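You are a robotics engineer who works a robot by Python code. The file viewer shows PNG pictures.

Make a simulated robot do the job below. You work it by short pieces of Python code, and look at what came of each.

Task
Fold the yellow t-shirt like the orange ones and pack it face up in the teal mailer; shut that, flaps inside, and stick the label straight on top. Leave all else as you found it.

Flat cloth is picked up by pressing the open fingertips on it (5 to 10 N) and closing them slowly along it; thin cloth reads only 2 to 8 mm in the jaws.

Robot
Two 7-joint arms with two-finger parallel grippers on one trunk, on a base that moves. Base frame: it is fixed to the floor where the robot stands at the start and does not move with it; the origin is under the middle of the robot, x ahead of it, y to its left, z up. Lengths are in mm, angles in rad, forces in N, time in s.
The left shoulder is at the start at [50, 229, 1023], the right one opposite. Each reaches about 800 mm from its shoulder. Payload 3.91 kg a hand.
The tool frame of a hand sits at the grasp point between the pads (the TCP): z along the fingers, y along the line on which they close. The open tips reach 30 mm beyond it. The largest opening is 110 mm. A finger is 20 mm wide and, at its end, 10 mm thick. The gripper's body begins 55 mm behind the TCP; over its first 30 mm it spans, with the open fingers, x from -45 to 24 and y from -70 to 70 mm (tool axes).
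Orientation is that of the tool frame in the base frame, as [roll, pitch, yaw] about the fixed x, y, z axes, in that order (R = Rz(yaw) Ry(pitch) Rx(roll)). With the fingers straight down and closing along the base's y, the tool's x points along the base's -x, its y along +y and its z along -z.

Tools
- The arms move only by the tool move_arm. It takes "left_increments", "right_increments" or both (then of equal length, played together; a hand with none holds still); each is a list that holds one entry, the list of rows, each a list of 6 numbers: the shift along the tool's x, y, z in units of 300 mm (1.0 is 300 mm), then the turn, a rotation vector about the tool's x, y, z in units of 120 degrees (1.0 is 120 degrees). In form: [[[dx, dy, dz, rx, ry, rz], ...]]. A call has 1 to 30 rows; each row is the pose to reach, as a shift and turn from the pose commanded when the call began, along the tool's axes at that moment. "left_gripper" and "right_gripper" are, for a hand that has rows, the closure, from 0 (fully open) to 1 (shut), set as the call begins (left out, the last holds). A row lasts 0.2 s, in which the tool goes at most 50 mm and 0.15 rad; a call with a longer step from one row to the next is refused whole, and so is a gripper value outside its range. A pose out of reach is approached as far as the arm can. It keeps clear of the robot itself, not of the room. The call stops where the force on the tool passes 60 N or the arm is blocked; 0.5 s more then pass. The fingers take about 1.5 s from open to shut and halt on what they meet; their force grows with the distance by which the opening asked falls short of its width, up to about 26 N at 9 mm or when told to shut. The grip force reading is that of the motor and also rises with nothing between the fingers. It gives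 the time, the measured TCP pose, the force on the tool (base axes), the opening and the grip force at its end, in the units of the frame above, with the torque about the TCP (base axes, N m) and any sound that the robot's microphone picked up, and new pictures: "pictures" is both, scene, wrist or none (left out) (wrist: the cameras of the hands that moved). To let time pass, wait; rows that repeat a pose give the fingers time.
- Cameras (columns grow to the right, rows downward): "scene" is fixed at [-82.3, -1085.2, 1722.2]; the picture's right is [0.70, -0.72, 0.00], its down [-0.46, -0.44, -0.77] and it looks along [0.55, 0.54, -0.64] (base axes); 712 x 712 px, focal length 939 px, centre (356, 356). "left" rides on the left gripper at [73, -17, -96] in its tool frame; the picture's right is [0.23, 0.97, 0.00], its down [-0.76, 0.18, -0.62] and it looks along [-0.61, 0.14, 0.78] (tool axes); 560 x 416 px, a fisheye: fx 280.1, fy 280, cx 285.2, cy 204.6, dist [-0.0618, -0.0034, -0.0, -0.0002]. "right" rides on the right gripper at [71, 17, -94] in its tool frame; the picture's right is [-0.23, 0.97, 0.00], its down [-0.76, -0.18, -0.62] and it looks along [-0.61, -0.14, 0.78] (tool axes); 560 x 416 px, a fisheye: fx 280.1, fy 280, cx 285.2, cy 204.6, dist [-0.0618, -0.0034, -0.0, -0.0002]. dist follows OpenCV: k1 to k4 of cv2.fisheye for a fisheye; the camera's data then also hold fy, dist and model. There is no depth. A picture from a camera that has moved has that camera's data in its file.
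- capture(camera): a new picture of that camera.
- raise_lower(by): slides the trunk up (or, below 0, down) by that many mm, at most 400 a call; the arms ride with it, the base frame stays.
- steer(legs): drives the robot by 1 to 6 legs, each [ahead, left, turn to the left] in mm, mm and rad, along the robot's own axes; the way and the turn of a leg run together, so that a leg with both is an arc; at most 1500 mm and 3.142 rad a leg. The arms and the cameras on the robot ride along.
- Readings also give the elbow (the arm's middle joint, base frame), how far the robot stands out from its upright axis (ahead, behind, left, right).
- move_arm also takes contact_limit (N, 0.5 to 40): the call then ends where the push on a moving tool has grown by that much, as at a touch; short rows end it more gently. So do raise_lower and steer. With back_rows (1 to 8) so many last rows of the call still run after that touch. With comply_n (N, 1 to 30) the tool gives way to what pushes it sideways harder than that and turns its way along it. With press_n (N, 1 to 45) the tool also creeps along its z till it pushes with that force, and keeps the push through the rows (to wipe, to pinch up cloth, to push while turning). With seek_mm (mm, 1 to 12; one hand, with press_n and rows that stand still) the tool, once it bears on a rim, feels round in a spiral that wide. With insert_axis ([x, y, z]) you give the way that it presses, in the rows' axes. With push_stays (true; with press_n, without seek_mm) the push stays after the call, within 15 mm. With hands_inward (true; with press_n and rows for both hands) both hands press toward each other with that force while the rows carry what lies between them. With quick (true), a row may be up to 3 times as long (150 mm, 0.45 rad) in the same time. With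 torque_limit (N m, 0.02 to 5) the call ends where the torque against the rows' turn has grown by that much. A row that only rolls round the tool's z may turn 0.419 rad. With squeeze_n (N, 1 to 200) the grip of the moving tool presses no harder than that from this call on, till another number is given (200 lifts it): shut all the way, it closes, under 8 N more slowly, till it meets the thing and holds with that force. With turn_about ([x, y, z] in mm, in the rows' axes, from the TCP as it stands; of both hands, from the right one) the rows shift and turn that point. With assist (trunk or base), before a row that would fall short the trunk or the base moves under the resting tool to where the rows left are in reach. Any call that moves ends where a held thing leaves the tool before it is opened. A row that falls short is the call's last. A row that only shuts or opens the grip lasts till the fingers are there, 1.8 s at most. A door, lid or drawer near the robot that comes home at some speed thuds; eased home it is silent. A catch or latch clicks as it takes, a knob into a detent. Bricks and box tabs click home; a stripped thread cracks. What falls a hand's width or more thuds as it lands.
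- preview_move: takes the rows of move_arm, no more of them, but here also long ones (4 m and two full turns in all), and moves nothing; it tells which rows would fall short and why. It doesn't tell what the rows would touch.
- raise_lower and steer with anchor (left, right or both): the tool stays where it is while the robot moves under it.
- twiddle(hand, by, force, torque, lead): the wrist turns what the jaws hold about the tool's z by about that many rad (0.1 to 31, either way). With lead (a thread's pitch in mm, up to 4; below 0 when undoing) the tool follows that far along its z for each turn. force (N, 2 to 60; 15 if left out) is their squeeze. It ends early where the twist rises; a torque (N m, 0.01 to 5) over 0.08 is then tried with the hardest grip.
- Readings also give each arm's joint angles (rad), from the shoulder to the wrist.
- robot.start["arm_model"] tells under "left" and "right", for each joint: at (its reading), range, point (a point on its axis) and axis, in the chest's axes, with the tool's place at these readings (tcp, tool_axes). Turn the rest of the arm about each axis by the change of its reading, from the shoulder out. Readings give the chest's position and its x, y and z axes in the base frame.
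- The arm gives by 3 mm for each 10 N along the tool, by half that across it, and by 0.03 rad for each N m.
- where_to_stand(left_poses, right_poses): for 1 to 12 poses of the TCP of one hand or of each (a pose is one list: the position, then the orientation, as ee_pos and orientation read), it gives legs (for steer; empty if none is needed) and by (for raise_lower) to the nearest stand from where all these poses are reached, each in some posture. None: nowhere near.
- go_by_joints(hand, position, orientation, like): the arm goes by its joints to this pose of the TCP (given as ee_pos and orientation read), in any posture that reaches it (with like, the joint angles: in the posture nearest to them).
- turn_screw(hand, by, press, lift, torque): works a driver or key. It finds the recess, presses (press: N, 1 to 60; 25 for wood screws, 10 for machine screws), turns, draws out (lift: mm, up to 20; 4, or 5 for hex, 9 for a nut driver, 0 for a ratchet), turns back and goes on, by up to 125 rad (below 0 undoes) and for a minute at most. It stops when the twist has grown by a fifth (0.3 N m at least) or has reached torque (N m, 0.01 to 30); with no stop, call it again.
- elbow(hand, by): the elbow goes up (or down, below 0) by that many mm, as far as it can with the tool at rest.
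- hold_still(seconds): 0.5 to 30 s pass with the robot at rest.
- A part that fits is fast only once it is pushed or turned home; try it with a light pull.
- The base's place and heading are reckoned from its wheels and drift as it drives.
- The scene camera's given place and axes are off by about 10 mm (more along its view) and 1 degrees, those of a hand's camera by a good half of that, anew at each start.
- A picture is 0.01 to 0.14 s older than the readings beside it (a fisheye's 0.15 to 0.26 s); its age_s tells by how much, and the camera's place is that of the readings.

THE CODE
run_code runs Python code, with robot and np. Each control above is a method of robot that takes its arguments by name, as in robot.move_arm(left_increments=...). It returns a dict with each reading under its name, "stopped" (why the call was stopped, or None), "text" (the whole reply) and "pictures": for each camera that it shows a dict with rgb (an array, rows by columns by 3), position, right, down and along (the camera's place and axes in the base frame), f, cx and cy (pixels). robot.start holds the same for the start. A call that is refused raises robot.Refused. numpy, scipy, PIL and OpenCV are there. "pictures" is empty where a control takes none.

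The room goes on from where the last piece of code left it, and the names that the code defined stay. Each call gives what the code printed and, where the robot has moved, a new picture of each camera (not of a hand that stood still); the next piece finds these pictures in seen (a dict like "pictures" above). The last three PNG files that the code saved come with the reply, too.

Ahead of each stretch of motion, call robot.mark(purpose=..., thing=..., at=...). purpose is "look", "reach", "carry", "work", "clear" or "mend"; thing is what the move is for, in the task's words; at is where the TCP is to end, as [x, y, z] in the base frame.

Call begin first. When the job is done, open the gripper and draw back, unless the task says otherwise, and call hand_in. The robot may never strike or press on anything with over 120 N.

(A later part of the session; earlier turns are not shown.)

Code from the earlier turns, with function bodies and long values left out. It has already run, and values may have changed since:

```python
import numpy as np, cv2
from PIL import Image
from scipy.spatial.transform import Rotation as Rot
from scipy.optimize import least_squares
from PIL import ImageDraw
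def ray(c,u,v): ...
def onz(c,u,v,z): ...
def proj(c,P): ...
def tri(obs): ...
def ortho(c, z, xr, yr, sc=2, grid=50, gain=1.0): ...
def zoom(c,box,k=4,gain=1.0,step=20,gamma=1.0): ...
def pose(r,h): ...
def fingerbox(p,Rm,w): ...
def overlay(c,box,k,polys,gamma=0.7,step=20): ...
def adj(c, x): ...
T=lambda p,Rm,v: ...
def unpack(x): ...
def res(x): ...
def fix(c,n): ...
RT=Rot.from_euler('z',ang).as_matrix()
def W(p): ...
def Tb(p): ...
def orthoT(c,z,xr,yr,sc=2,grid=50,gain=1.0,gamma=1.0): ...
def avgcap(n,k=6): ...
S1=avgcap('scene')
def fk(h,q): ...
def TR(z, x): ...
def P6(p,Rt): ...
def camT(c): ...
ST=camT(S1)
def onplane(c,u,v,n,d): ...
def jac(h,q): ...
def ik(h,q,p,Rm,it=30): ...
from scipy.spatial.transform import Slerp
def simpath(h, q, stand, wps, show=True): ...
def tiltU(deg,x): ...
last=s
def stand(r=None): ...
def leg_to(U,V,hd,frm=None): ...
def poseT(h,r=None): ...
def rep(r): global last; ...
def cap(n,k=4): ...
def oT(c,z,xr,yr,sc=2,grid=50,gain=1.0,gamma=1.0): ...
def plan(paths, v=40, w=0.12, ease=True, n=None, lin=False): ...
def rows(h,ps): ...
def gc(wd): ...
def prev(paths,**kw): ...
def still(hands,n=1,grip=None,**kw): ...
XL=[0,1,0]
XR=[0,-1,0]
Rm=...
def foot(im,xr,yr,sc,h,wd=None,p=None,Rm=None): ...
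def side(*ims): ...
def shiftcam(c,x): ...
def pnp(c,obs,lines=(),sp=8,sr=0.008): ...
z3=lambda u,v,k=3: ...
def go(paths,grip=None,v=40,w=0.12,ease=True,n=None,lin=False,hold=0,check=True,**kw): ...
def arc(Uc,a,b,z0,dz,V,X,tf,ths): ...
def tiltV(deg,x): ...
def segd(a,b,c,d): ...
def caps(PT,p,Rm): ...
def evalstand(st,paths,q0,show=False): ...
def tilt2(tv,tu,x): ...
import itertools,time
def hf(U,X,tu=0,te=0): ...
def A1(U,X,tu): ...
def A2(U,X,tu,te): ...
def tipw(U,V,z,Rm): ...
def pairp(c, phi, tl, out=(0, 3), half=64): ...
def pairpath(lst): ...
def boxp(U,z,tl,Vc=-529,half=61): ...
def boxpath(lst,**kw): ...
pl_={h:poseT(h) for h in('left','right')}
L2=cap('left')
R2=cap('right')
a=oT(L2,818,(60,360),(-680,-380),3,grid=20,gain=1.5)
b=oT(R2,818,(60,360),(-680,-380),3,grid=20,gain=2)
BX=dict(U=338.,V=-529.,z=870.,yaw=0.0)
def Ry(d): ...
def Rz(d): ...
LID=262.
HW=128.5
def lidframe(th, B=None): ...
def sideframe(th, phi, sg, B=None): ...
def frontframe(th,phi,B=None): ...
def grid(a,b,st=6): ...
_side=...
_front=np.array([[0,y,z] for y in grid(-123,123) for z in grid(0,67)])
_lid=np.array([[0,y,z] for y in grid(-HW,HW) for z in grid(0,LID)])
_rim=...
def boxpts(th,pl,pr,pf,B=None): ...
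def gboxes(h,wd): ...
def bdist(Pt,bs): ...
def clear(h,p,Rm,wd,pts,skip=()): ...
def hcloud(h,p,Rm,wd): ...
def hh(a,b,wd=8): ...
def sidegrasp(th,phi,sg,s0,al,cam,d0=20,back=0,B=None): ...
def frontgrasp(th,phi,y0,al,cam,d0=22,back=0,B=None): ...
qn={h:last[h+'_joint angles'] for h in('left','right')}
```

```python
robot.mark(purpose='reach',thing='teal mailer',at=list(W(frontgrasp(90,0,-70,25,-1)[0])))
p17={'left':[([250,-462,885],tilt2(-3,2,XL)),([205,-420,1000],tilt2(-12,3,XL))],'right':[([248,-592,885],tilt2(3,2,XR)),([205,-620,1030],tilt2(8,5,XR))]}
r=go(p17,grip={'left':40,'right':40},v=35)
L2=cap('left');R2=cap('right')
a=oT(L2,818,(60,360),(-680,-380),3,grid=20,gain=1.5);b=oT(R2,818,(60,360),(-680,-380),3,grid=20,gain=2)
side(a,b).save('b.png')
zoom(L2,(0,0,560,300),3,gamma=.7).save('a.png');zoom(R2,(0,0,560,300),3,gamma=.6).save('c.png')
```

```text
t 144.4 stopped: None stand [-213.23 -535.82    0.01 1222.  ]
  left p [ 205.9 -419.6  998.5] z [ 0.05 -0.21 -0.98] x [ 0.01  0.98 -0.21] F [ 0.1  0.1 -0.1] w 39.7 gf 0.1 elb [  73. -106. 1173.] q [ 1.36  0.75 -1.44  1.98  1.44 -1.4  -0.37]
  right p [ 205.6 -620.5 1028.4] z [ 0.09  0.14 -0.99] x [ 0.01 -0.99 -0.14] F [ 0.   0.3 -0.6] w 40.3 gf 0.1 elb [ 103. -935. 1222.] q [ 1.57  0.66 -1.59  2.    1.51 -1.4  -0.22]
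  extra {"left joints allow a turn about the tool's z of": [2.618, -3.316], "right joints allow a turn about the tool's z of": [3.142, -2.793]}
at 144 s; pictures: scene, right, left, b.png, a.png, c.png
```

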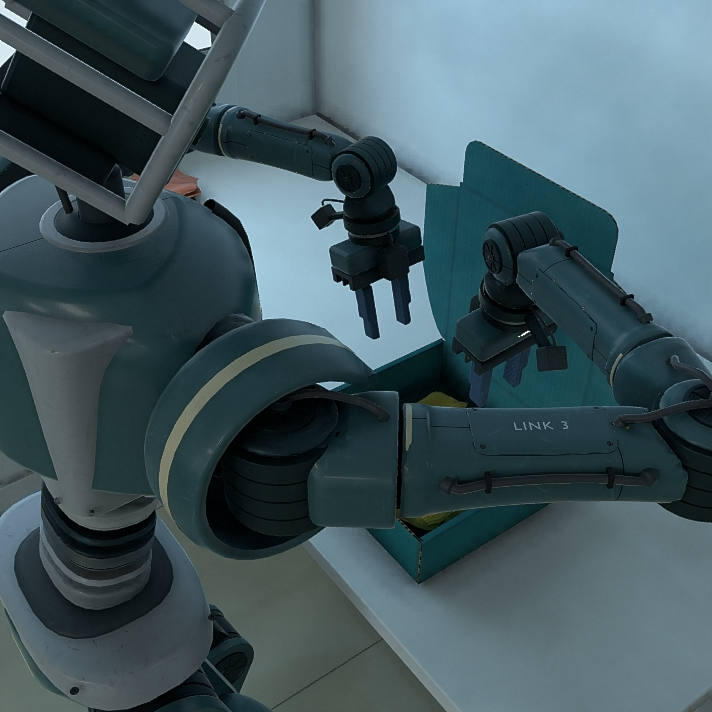

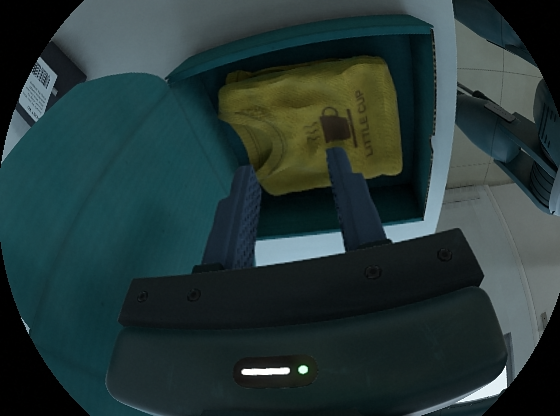

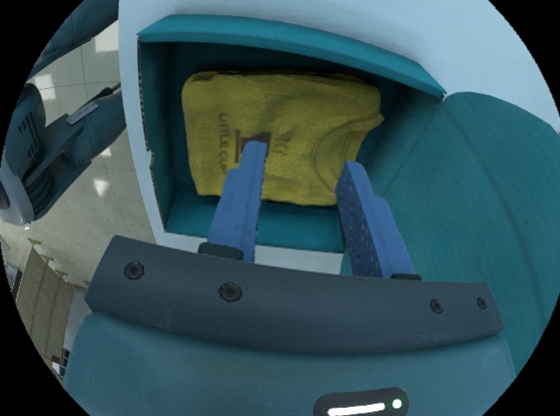

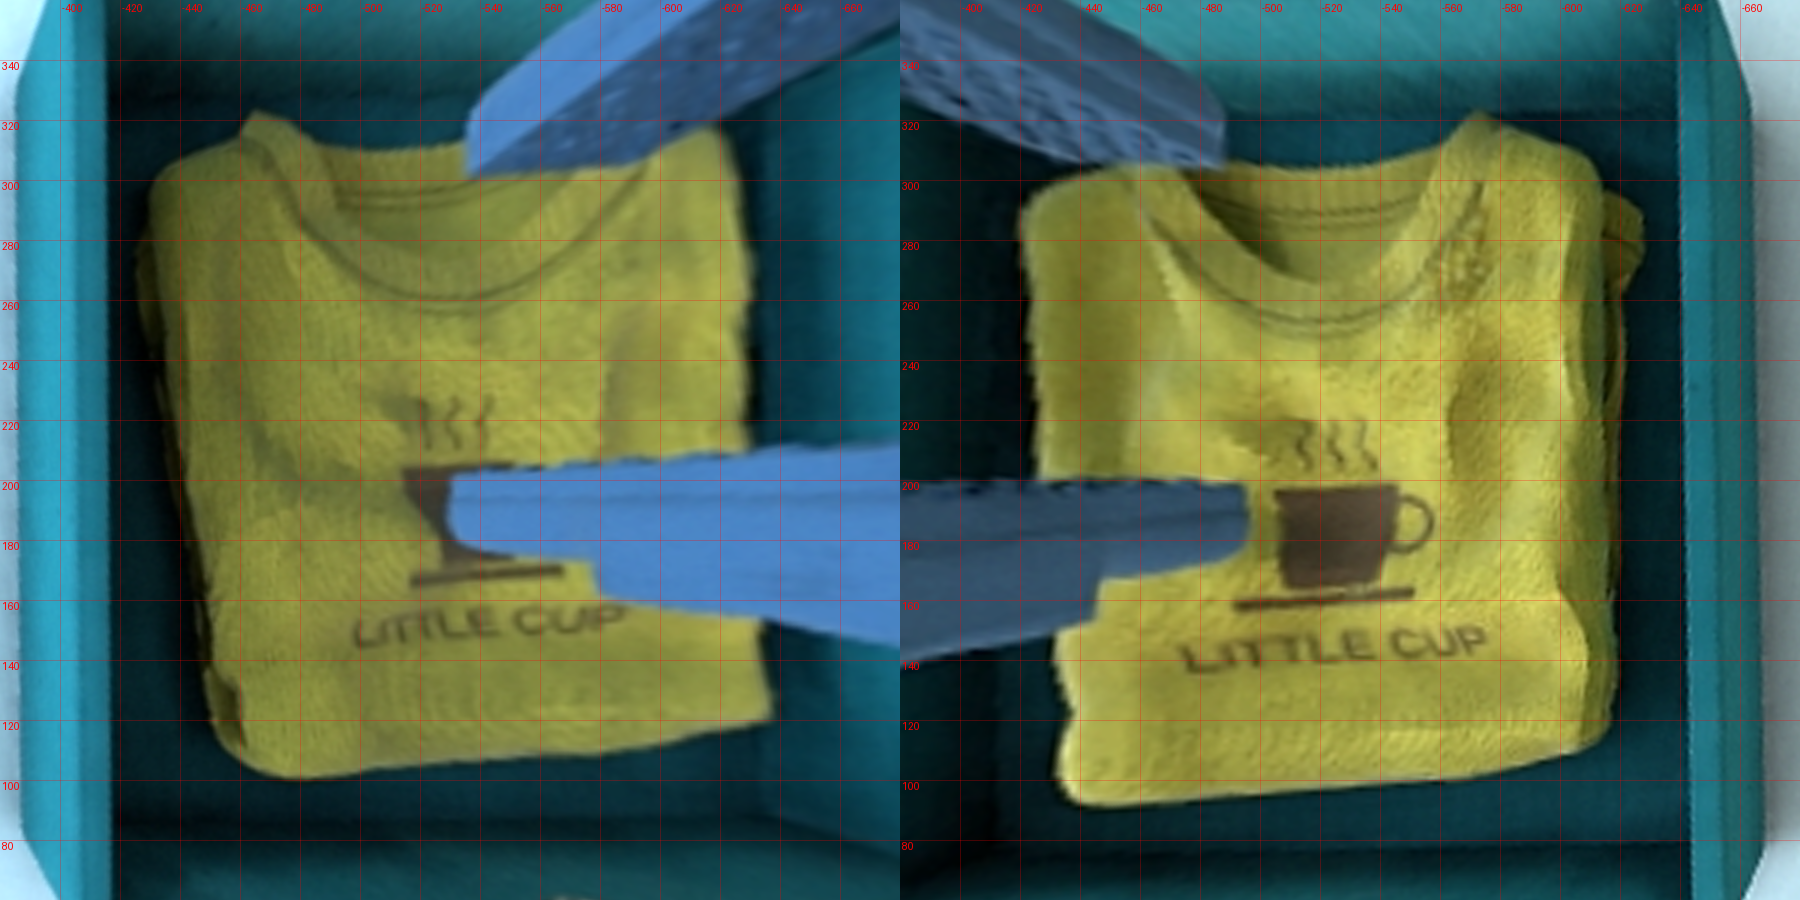

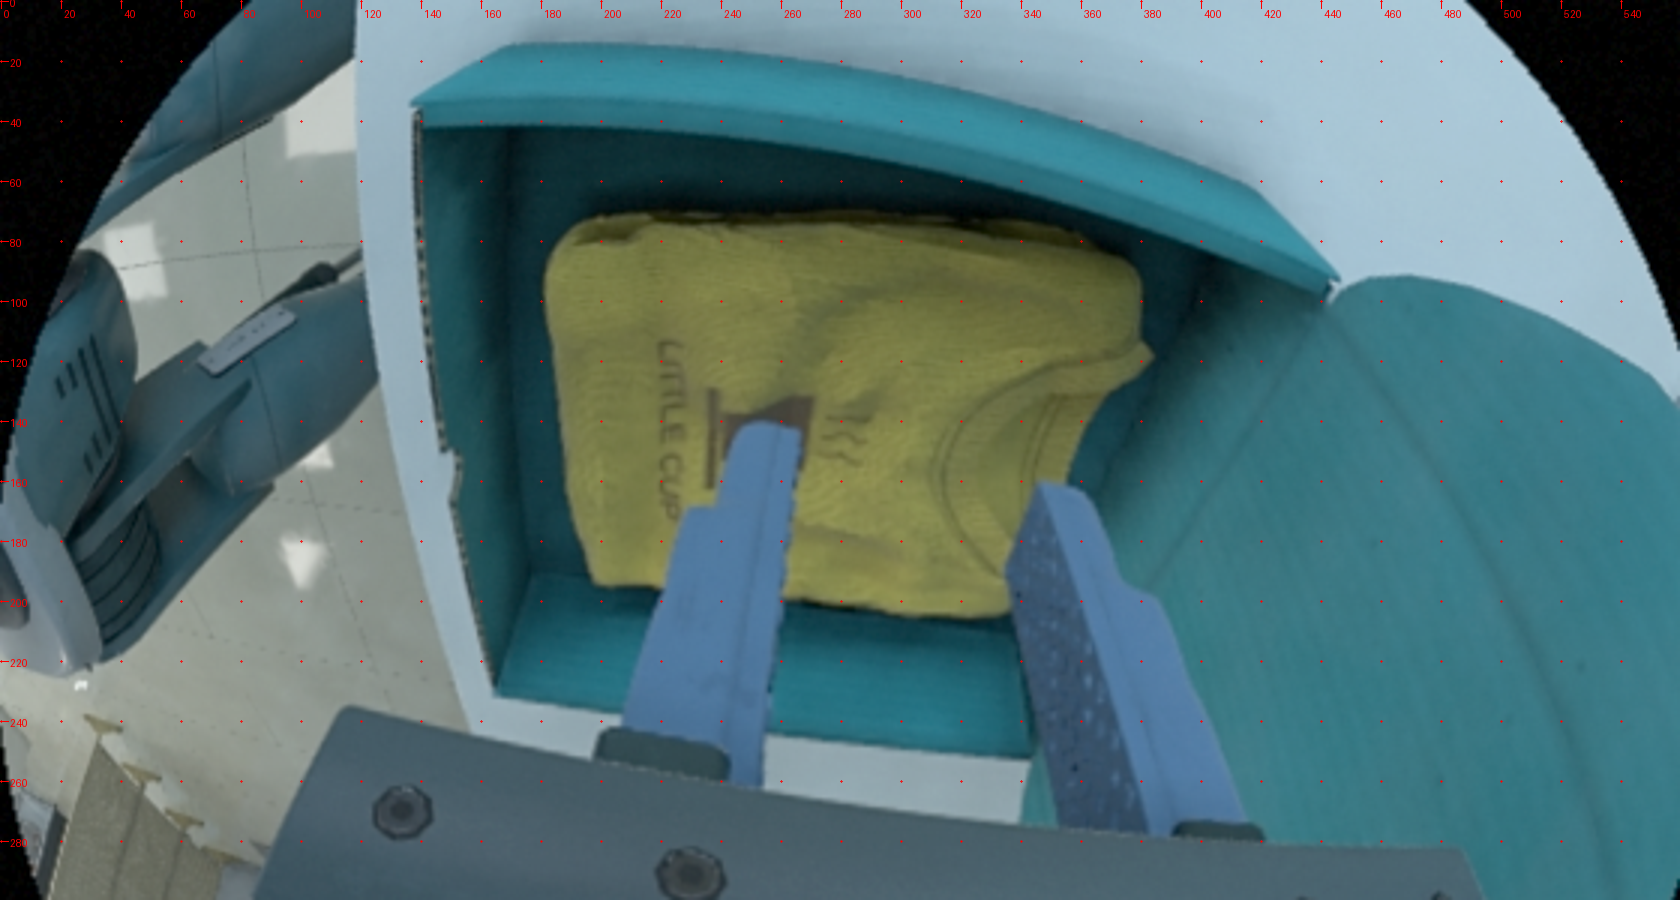

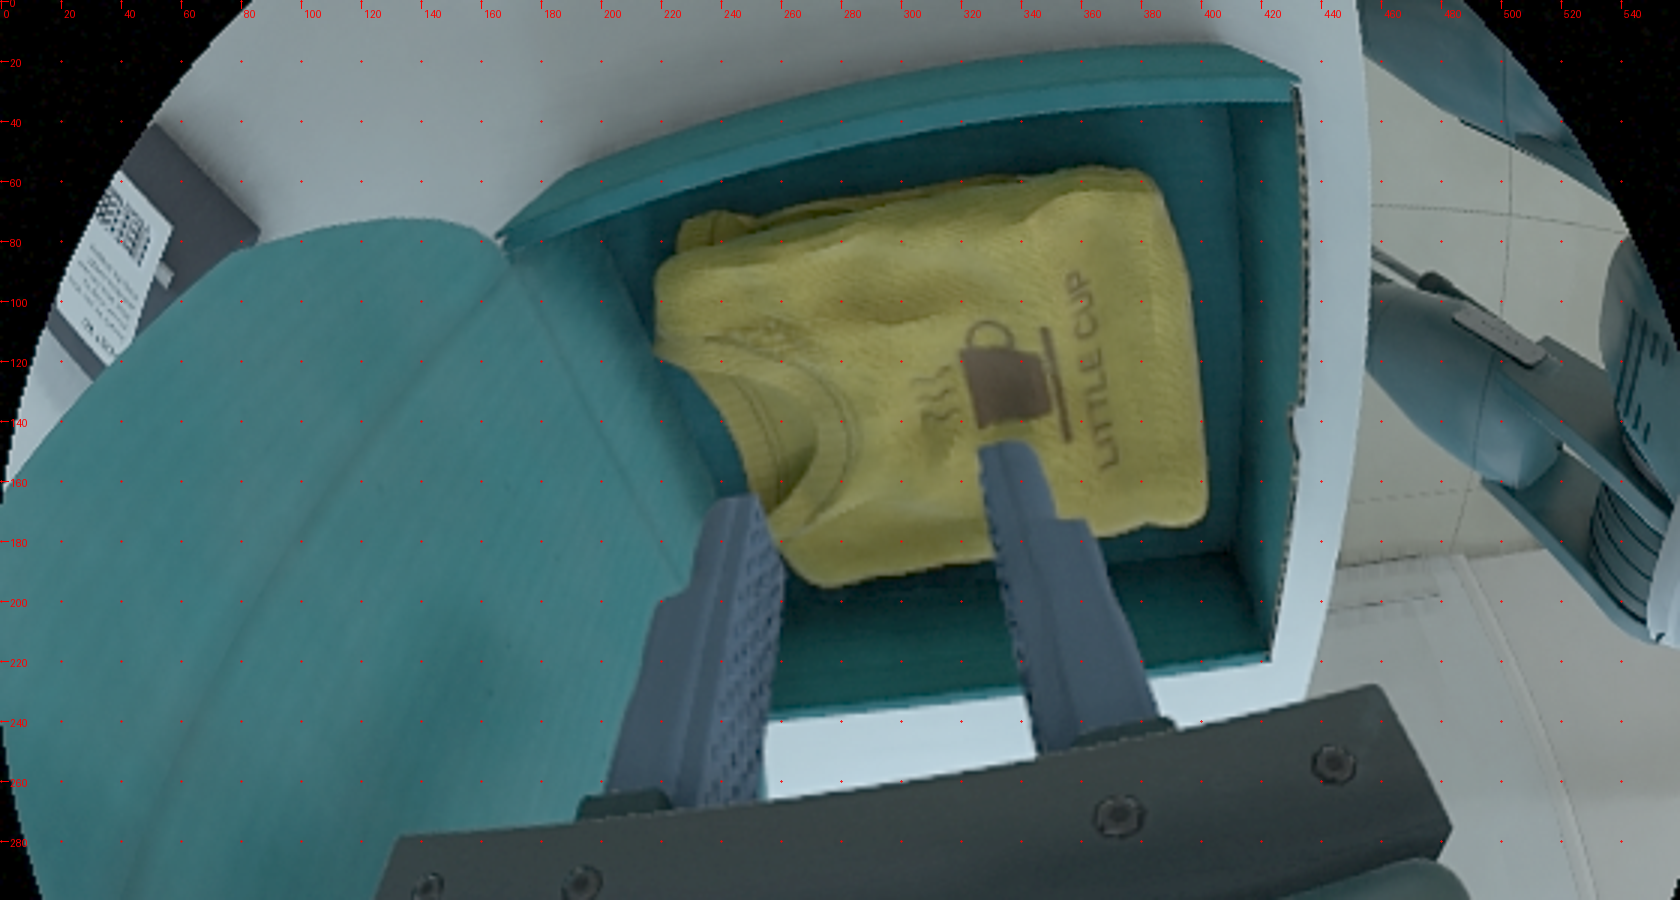

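```python
def fitbox(c,obs,B0=None):
    B0=B0 or BX
    def f(x):
        o=np.array([x[0],x[1],x[2]]); r=[]
        Rm=Rz(x[3])@Rot.from_rotvec([x[4],x[5],0]).as_matrix()
        for P,uv in obs: r+=list(proj(c,o+Rm@np.array(P,float))-uv)
        return r+[x[4]/.008,x[5]/.008]
    so=least_squares(f,[B0['U'],B0['V'],B0['z'],B0['yaw'],0,0],x_scale='jac'); print(np.round(so.x,3),np.round(so.fun,1))
    return dict(U=so.x[0],V=so.x[1],z=so.x[2],yaw=so.x[3])
BL=fitbox(L2,[((-265,139,0),z3(412,104)),((1,139,0),z3(1340,278)),((-262,-131,0),z3(497,695)),((-265,139,-72),z3(510,44)),((1,139,-72),z3(1256,190)),((-1,128.5,0),z3(1323,313)),((-262,-131,-69),z3(528,573))])
BR=fitbox(R2,[((-265,-139,0),z3(1300,78)),((1,-139,0),z3(496,236)),((-262,131,0),z3(1270,661)),((-265,-139,-72),z3(1228,45)),((1,-139,-72),z3(568,172)),((-1,-128.5,0),z3(513,268)),((-262,131,-69),z3(1233,551))])
S2=cap('scene')
for uv,V in (((460,182),-403),((426.5,183),-343.5),((477,140),-432)): print(onplane(ST,*uv,[0,1,0],V))
im=Image.fromarray(np.abs(S2['rgb'].astype(int)-S1['rgb']).clip(0,60).astype(np.uint8)*4).crop((400,120,712,600)).resize((624,960)); im.save('a.png')
```

```text
[ 341.288 -529.376  870.533    0.318    0.008   -0.003] [ 0.5 -0.5  0.7  1.8 -0.2 -1.6 -0.7  0.3 -0.9  0.2  0.2 -1.9  0.2  2.   1.  -0.4]
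[ 332.875 -520.611  871.869    1.13     0.007    0.004] [ 0.6  1.2 -0.5  1.2 -0.4 -2.6 -0.5  0.1  0.1  0.6 -0.7 -2.   1.3  1.3  0.9  0.5]
[ 337.462 -403.    1127.805]
[ 332.801 -343.5   1101.413]
[ 331.99  -432.    1199.489]
at 144 s; pictures: a.png
```

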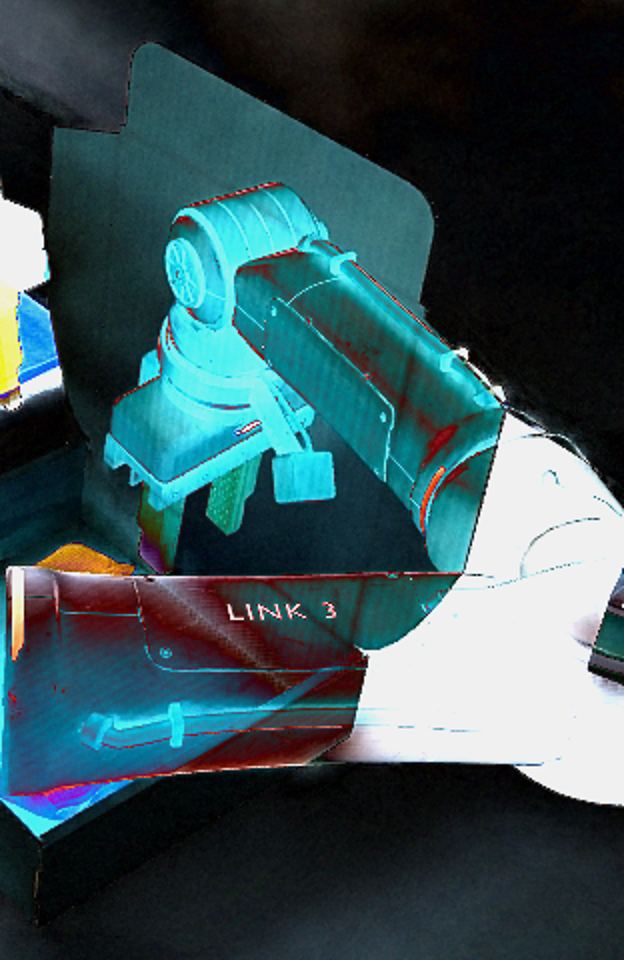

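```python
BL['yaw']=BR['yaw']=0.7
SG=dict(s0=155,al=12,cam=1)
pL=sidegrasp(90,0,1,back=62,B=BL,**SG); pR=frontgrasp(90,0,-65,25,-1,back=68,B=BR)
def mixR(a,b,t): return Slerp([0,1],Rot.from_matrix([a,b]))(t).as_matrix()
RLn=poseT('left')[1];RRn=poseT('right')[1]
p18={'left':[([215,-340,1025],mixR(RLn,pL[1],.45)),([275,-285,1045],mixR(RLn,pL[1],.85)),pL],
'right':[([205,-635,1170],mixR(RRn,pR[1],.45)),([255,-635,1255],mixR(RRn,pR[1],.85)),pR]}
def checkpath(paths,pts,wd=40,**kw):
    pl=plan(paths,v=15)
    for h,ps in pl.items():
        cs=[clear(h,p,Rm,wd,pts) for p,Rm in ps]; print(h,{k:min(c[k] for c in cs) for k in pts})
    if len(pl)==2: print('hands',min(hh(a,b,wd) for a,b in list(zip(pl['left'],pl['right']))[::3]))
checkpath(p18,boxpts(90,0,0,0)); print(evalstand(stand(),p18,{h:last[h+'_joint angles'] for h in p18},True))
r=go(p18,v=38)
L2=cap('left');R2=cap('right')
def drawbox(c,box,k,B,th,pl,pr,pf,gamma=.7):
    im=zoom(c,box,k,gamma=gamma,step=20); d=ImageDraw.Draw(im)
    polys=[]
    o,Rm=lidframe(th,B); polys.append(o+np.array([[0,HW,0],[0,HW,LID],[0,-HW,LID],[0,-HW,0],[0,HW,0]])@Rm.T)
    for sg,ph in((1,pl),(-1,pr)):
        o,Rm=sideframe(th,ph,sg,B); polys.append(o+np.array([[0,sg*a,b] for a,b in((0,0),(20,10),(38,30),(53,60),(64,116),(64,232),(0,255))])@Rm.T)
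    o,Rm=frontframe(th,pf,B); polys.append(o+np.array([[0,125,0],[0,123,47],[0,117,61],[0,103,67],[0,-103,67],[0,-117,61],[0,-123,47],[0,-125,0]])@Rm.T)
    polys.append(np.array([B['U'],B['V'],B['z']])+np.array([[1,139,0],[-265,139,0],[-265,-139,0],[1,-139,0]])@Rz(B['yaw']).T)
    for poly in polys:
        dense=np.vstack([np.linspace(a,b,12) for a,b in zip(poly[:-1],poly[1:])])
        uv=(proj(c,dense)-[box[0]-.5,box[1]-.5])*k; d.line([tuple(a) for a in uv],fill=(255,255,0))
    return im
drawbox(L2,(0,0,560,300),3,BL,90,0,0,0).save('a.png');drawbox(R2,(0,0,560,300),3,BR,90,0,0,0).save('b.png')
```

```text
left {'lid': 66, 'L': 21, 'R': 217, 'F': 74, 'rim': 96}
right {'lid': 67, 'L': 196, 'R': 67, 'F': 18, 'rim': 134}
hands 136
l [ 215 -340 1025] e 0.0 [ 1.26  1.33 -1.53  2.27  1.08 -0.55 -1.64] elb [ -80.   -9. 1194.]
l [ 275 -285 1045] e 58.7 [ 0.3   0.2   0.4   1.61  1.48 -1.81 -3.  ] elb [ -58. -235.  939.]
l [ 338. -291. 1045.] e 21.1 [ 0.73  0.35  0.1   0.99  1.65 -1.88 -3.  ] elb [  42. -196. 1019.]
r [ 205 -635 1170] e 0.0 [ 1.76  0.72 -1.38  1.9   1.86 -1.55 -0.34] elb [  81. -952. 1273.]
r [ 255 -635 1255] e 0.0 [ 1.85  0.62 -1.29  1.53  2.   -1.67 -0.52] elb [  93. -925. 1299.]
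r [ 334. -627. 1245.] e 0.0 [ 1.81  0.44 -1.32  1.13  1.95 -1.68 -0.76] elb [ 119. -877. 1296.]
{'err': np.float64(58.7), 'mg': np.float64(0.0), 'arms': 344, 'body': 296, 'vmax': 41}
Traceback (most recent call last):
  File "code63", line 15, in <module>
    r=go(p18,v=38)
  File "code26", line 7, in go
    if not tx.startswith('every row is in reach'): raise RuntimeError(tx)
                                                   ^^^^^^^^^^^^^^^^^^^^^^
RuntimeError: left hand would fall short: row 17, 18, 19, 20, 21, 22, 23, 24, 25, 26, 27, 28 (row 17: joint 7 at its end (1 is at the shoulder); short by 3.0 mm and 0.052 rad; another posture of the arm reaches the last pose; with assist the robot looks for a place from which the rows are in reach)
at 144 s; pictures: scene
```

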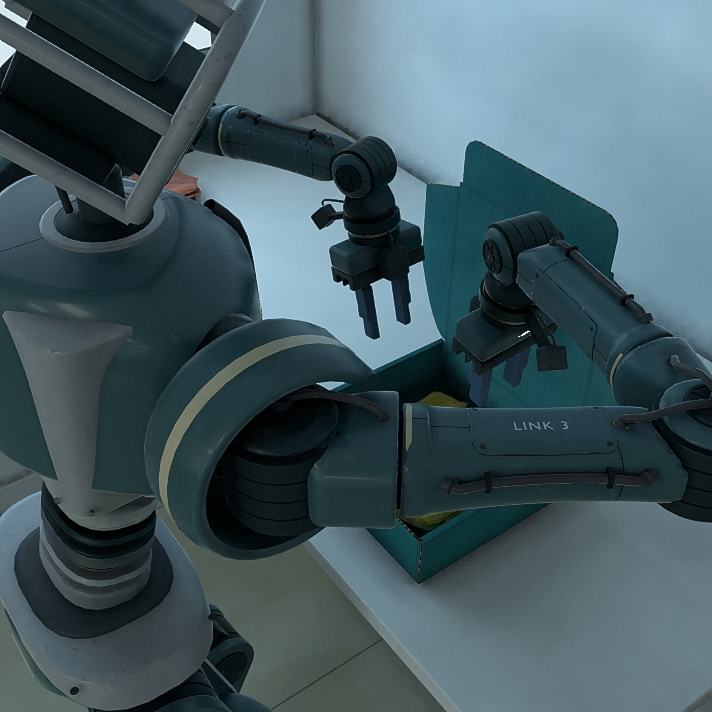

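```python
SG=dict(s0=160,al=12,cam=-1)
pL=sidegrasp(90,0,1,back=62,B=BL,**SG)
p18['left']=[([215,-340,1025],mixR(RLn,pL[1],.45)),([275,-285,1048],mixR(RLn,pL[1],.85)),pL]
checkpath(p18,boxpts(90,0,0,0)); print(evalstand(stand(),p18,{h:last[h+'_joint angles'] for h in p18},True))
r=go(p18,v=38)
L2=cap('left');R2=cap('right')
def drawbox(c,box,k,B,th,pl,pr,pf,gamma=.7):
    im=zoom(c,box,k,gamma=gamma,step=20); d=ImageDraw.Draw(im)
    polys=[]
    o,Rm=lidframe(th,B); polys.append(o+np.array([[0,HW,0],[0,HW,LID],[0,-HW,LID],[0,-HW,0],[0,HW,0]])@Rm.T)
    for sg,ph in((1,pl),(-1,pr)):
        o,Rm=sideframe(th,ph,sg,B); polys.append(o+np.array([[0,sg*a,b] for a,b in((0,0),(20,10),(38,30),(53,60),(64,116),(64,232),(0,255))])@Rm.T)
    o,Rm=frontframe(th,pf,B); polys.append(o+np.array([[0,125,0],[0,123,47],[0,117,61],[0,103,67],[0,-103,67],[0,-117,61],[0,-123,47],[0,-125,0]])@Rm.T)
    polys.append(np.array([B['U'],B['V'],B['z']])+np.array([[1,139,0],[-265,139,0],[-265,-139,0],[1,-139,0]])@Rz(B['yaw']).T)
    for poly in polys:
        dense=np.vstack([np.linspace(a,b,12) for a,b in zip(poly[:-1],poly[1:])])
        uv=(proj(c,dense)-[box[0]-.5,box[1]-.5])*k; d.line([tuple(a) for a in uv],fill=(255,255,0))
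    return im
drawbox(L2,(0,0,560,300),3,BL,90,0,0,0).save('a.png');drawbox(R2,(0,0,560,300),3,BR,90,0,0,0).save('b.png')
```

```text
left {'lid': 63, 'L': 18, 'R': 219, 'F': 68, 'rim': 98}
right {'lid': 67, 'L': 196, 'R': 67, 'F': 19, 'rim': 134}
hands 139
l [ 215 -340 1025] e 0.0 [ 1.14  1.13 -1.23  1.89  1.96 -1.1  -0.99] elb [ -31.  -32. 1167.]
l [ 275 -285 1048] e 0.0 [ 1.    1.05 -1.07  1.41  2.49 -1.27 -1.52] elb [ -21.  -44. 1139.]
l [ 338. -291. 1050.] e 0.0 [ 1.06  0.8  -1.05  0.98  2.57 -1.45 -1.62] elb [  37.  -95. 1119.]
r [ 205 -635 1170] e 0.0 [ 1.76  0.72 -1.38  1.9   1.86 -1.55 -0.34] elb [  81. -952. 1273.]
r [ 255 -635 1255] e 0.0 [ 1.85  0.62 -1.29  1.53  2.   -1.67 -0.52] elb [  93. -925. 1299.]
r [ 334. -627. 1245.] e 0.0 [ 1.81  0.44 -1.32  1.13  1.95 -1.68 -0.76] elb [ 119. -877. 1296.]
{'err': np.float64(0.0), 'mg': np.float64(0.29), 'arms': 358, 'body': 350, 'vmax': 18}
t 147.6 stopped: None stand [-213.23 -535.82    0.01 1222.8 ]
  left p [ 338.7 -291.4 1049.8] z [ 0.01 -0.98 -0.21] x [-0.    0.21 -0.98] F [ 0.2 -0.2 -0.2] w 39.7 gf 0.0 elb [  38.  -94. 1113.] q [ 1.02  0.79 -0.98  1.01  2.52 -1.45 -1.6 ]
  right p [ 335.1 -626.7 1243.8] z [-0.01  0.42 -0.91] x [ 0.01 -0.91 -0.42] F [-0.1  0.4 -0.5] w 40.3 gf 0.2 elb [ 122. -880. 1294.] q [ 1.8   0.46 -1.31  1.16  1.95 -1.68 -0.74]
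  extra {"left joints allow a turn about the tool's z of": [1.571, -4.712], "right joints allow a turn about the tool's z of": [4.014, -2.269]}
at 148 s; pictures: scene, right, left, a.png, b.png
```

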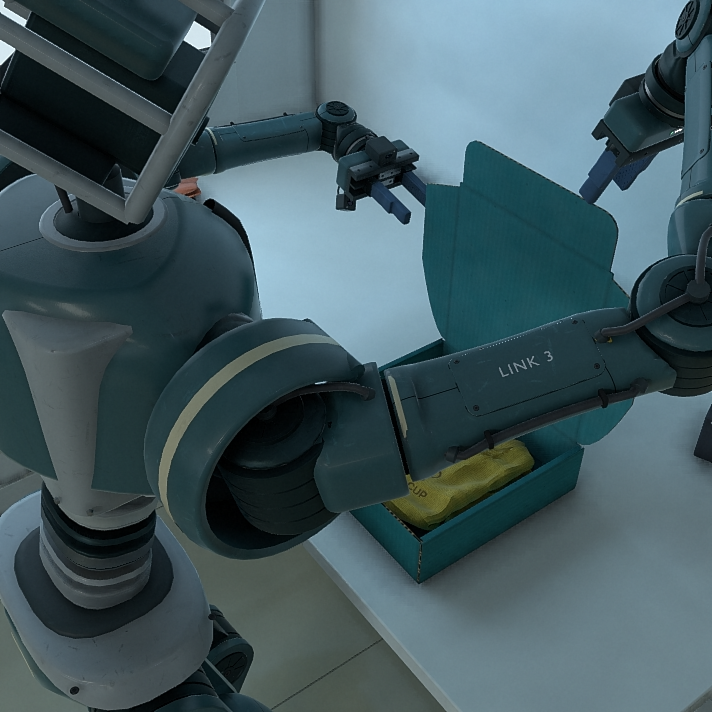

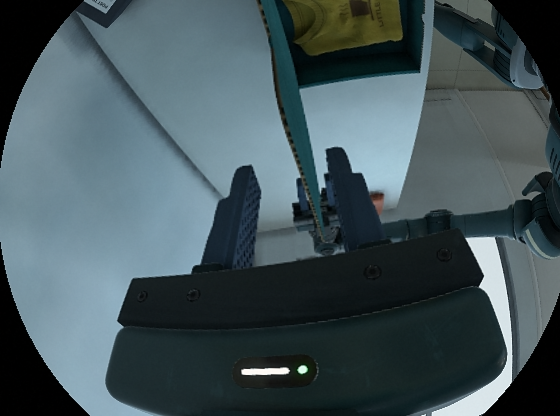

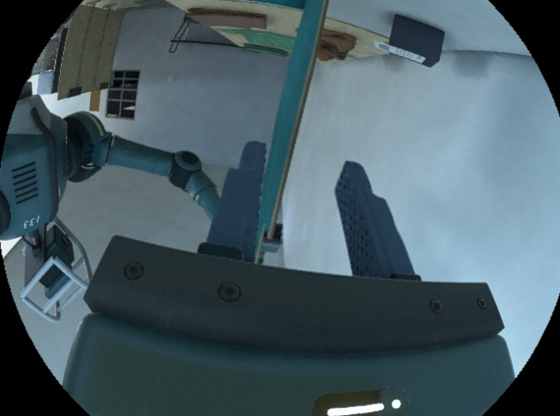

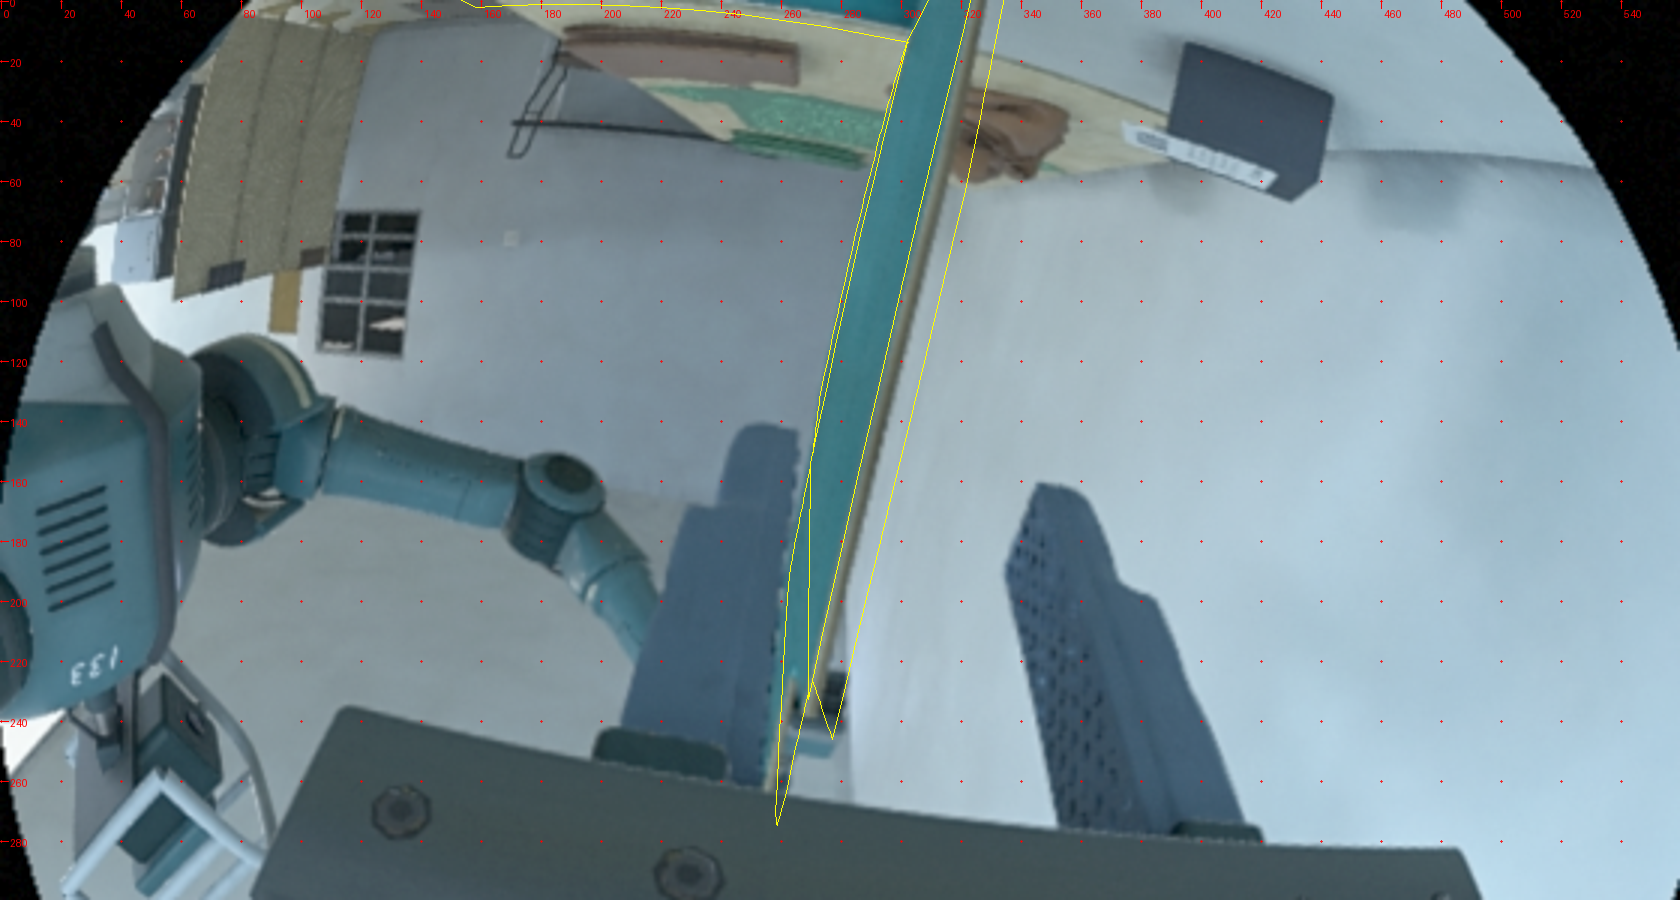

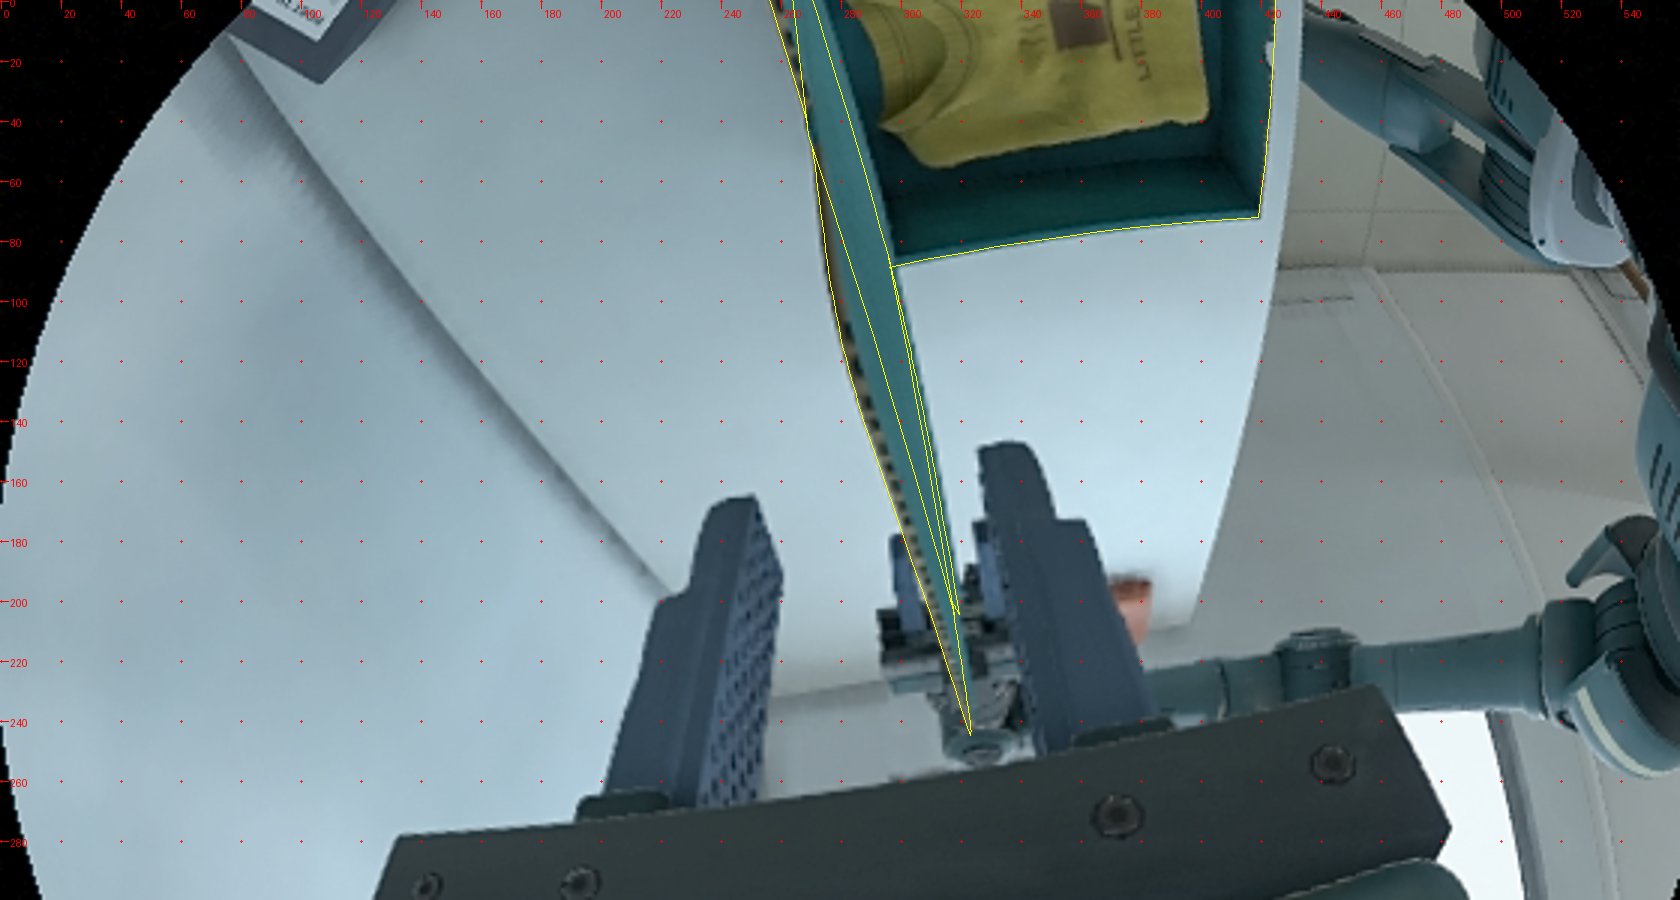

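```python
Lp1,Rp1=L2,R2
BL['U']=337.5;BR['U']=331.6
FG=dict(y0=-65,al=25,cam=-1)
r=go({'left':[sidegrasp(90,0,1,B=BL,**SG)],'right':[frontgrasp(90,0,B=BR,**FG)]},grip={'left':20,'right':20},v=14)
L2=cap('left');R2=cap('right')
side(drawbox(L2,(180,0,420,280),3,BL,90,0,0,0),drawbox(R2,(180,0,420,280),3,BR,90,0,0,0)).save('a.png')
```

```text
t 149.5 stopped: None stand [-213.23 -535.82    0.01 1221.6 ]
  left p [ 335.7 -351.8 1036.3] z [ 0.02 -0.98 -0.21] x [-0.    0.21 -0.98] F [ 0.4 -0.2  0.1] w 19.5 gf 0.1 elb [  40. -104. 1096.] q [ 0.97  0.75 -0.97  1.15  2.48 -1.28 -1.54]
  right p [ 332.2 -598.1 1183.4] z [-0.01  0.42 -0.91] x [ 0.01 -0.91 -0.42] F [ 0.3  0.3 -0.5] w 20.4 gf 0.0 elb [ 128. -880. 1266.] q [ 1.71  0.46 -1.36  1.27  1.9  -1.54 -0.7 ]
  extra {"left joints allow a turn about the tool's z of": [1.571, -4.712], "right joints allow a turn about the tool's z of": [3.84, -2.269]}
at 149 s; pictures: scene, right, left, a.png
```

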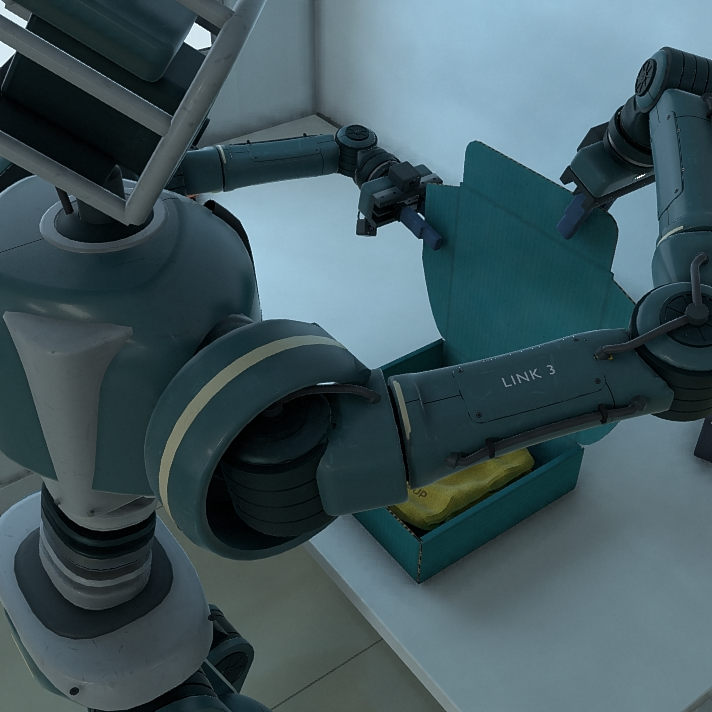

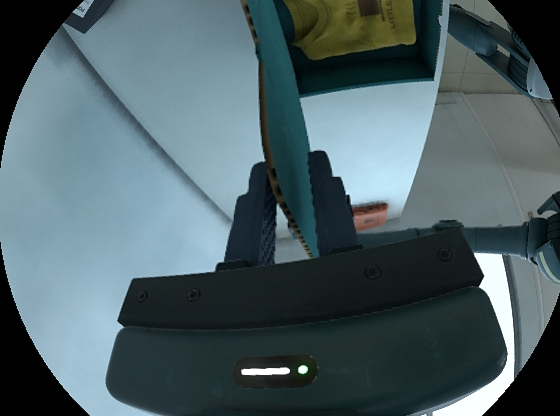

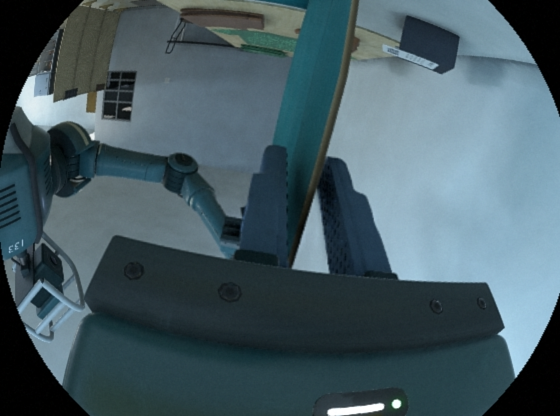

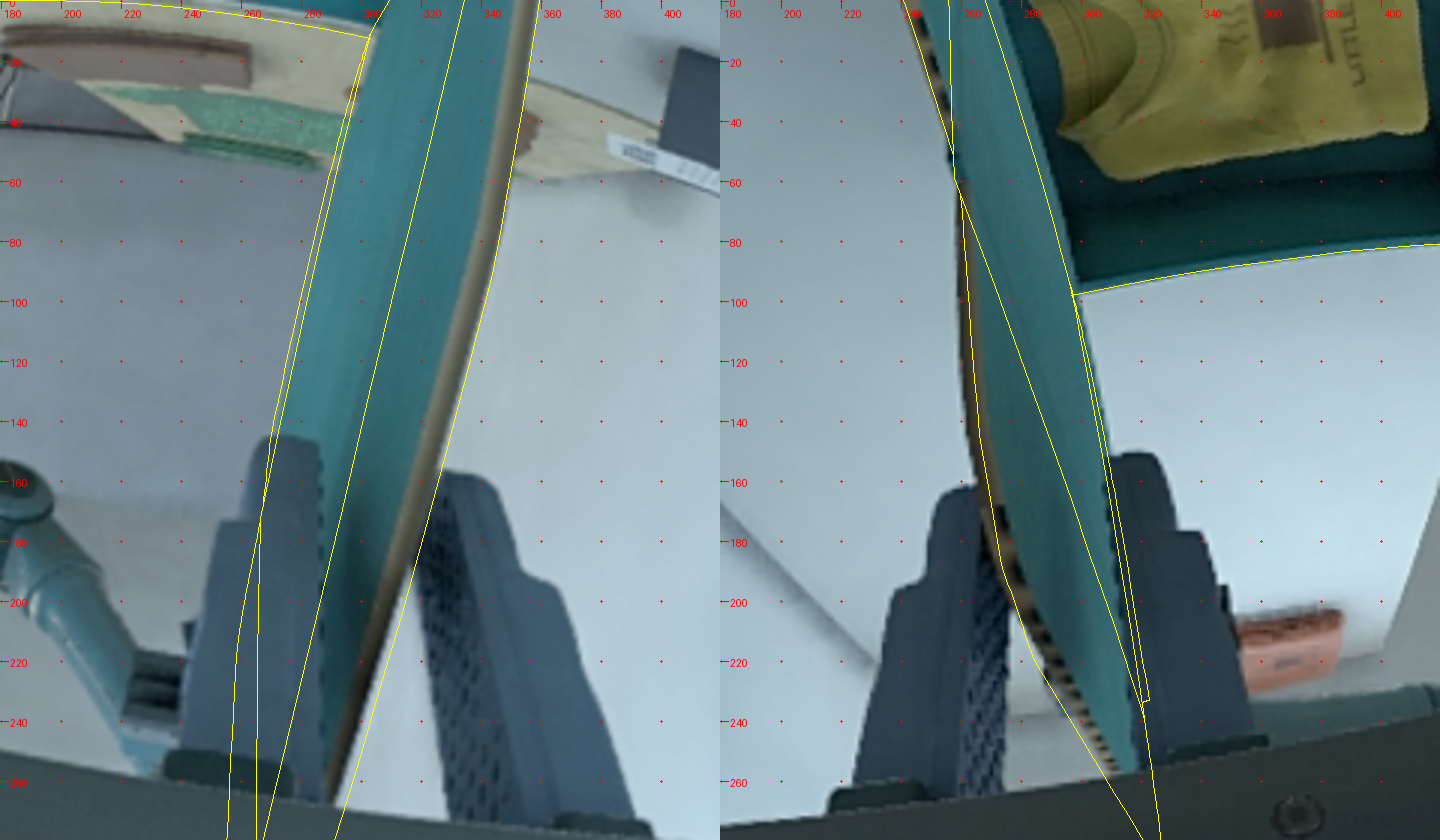

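```python
def axtorque(h,o,ax,r=None):
    r=r or last; p,_=poseT(h,r); F=np.array(r[h+'_ft_force'])@RT; Tq=np.array(r[h+'_ft_torque'])@RT
    return round(float((Tq+np.cross((p-o)/1000,F))@ax),3)
robot.mark(purpose='work',thing='teal mailer',at=list(W(frontgrasp(90,130,B=BR,**FG)[0])))
r=go({'left':[poseT('left')],'right':[frontgrasp(90,ph,B=BR,**FG) for ph in(2,10,20,30,40,50,60)]},grip={'left':7,'right':7},w=.09)
o,Rm=frontframe(90,0,BR); print('torque',axtorque('right',o,Rm[:,1]))
R2=cap('right');S2=cap('scene')
drawbox(R2,(0,0,560,300),3,BR,90,0,0,60).save('a.png')
```

```text
Traceback (most recent call last):
  File "code66", line 6, in <module>
    r=go({'left':[poseT('left')],'right':[frontgrasp(90,ph,B=BR,**FG) for ph in(2,10,20,30,40,50,60)]},grip={'left':7,'right':7},w=.09)
  File "code26", line 3, in go
    pl=plan(paths,v,w,ease,n,lin)
  File "code12", line 12, in plan
    pp=np.stack([np.interp(tt,t,Pp[:,k]) for k in range(3)],1) if lin else PchipInterpolator(t,Pp)(tt)
                                                                           ~~~~~~~~~~~~~~~~~^^^^^^
ValueError: The length of `y` along `axis`=0 doesn't match the length of `x`
at 149 s; pictures: none, as the robot has not moved
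```

```python
phs=(2,10,20,30,40,50,60)
r=go({'left':[poseT('left')]*len(phs),'right':[frontgrasp(90,ph,B=BR,**FG) for ph in phs]},grip={'left':7,'right':7},w=.09)
o,Rm=frontframe(90,0,BR); print('torque',axtorque('right',o,Rm[:,1]))
R2=cap('right');S2=cap('scene')
drawbox(R2,(0,0,560,300),3,BR,90,0,0,60).save('a.png')
```

```text
t 153.1 stopped: None stand [-213.23 -535.82    0.01 1219.7 ]
  left p [ 335.9 -352.  1036. ] z [ 0.01 -0.98 -0.21] x [-0.    0.21 -0.98] F [0.2 0.  0.2] w 7.1 gf 0.1 elb [  40. -104. 1094.] q [ 0.97  0.74 -0.97  1.15  2.48 -1.29 -1.54]
  right p [ 288.2 -598.8 1161.6] z [ 0.78  0.44 -0.45] x [ 0.38 -0.9  -0.22] F [-1.3  0.3  4.6] w 8.0 gf 3.1 elb [  72. -974. 1224.] q [ 1.58  0.82 -1.48  2.21  0.68 -1.01 -0.18]
  extra {"left joints allow a turn about the tool's z of": [1.571, -4.712], "right joints allow a turn about the tool's z of": [4.538, -3.84]}
torque 0.241
at 153 s; pictures: scene, right, left, a.png
```

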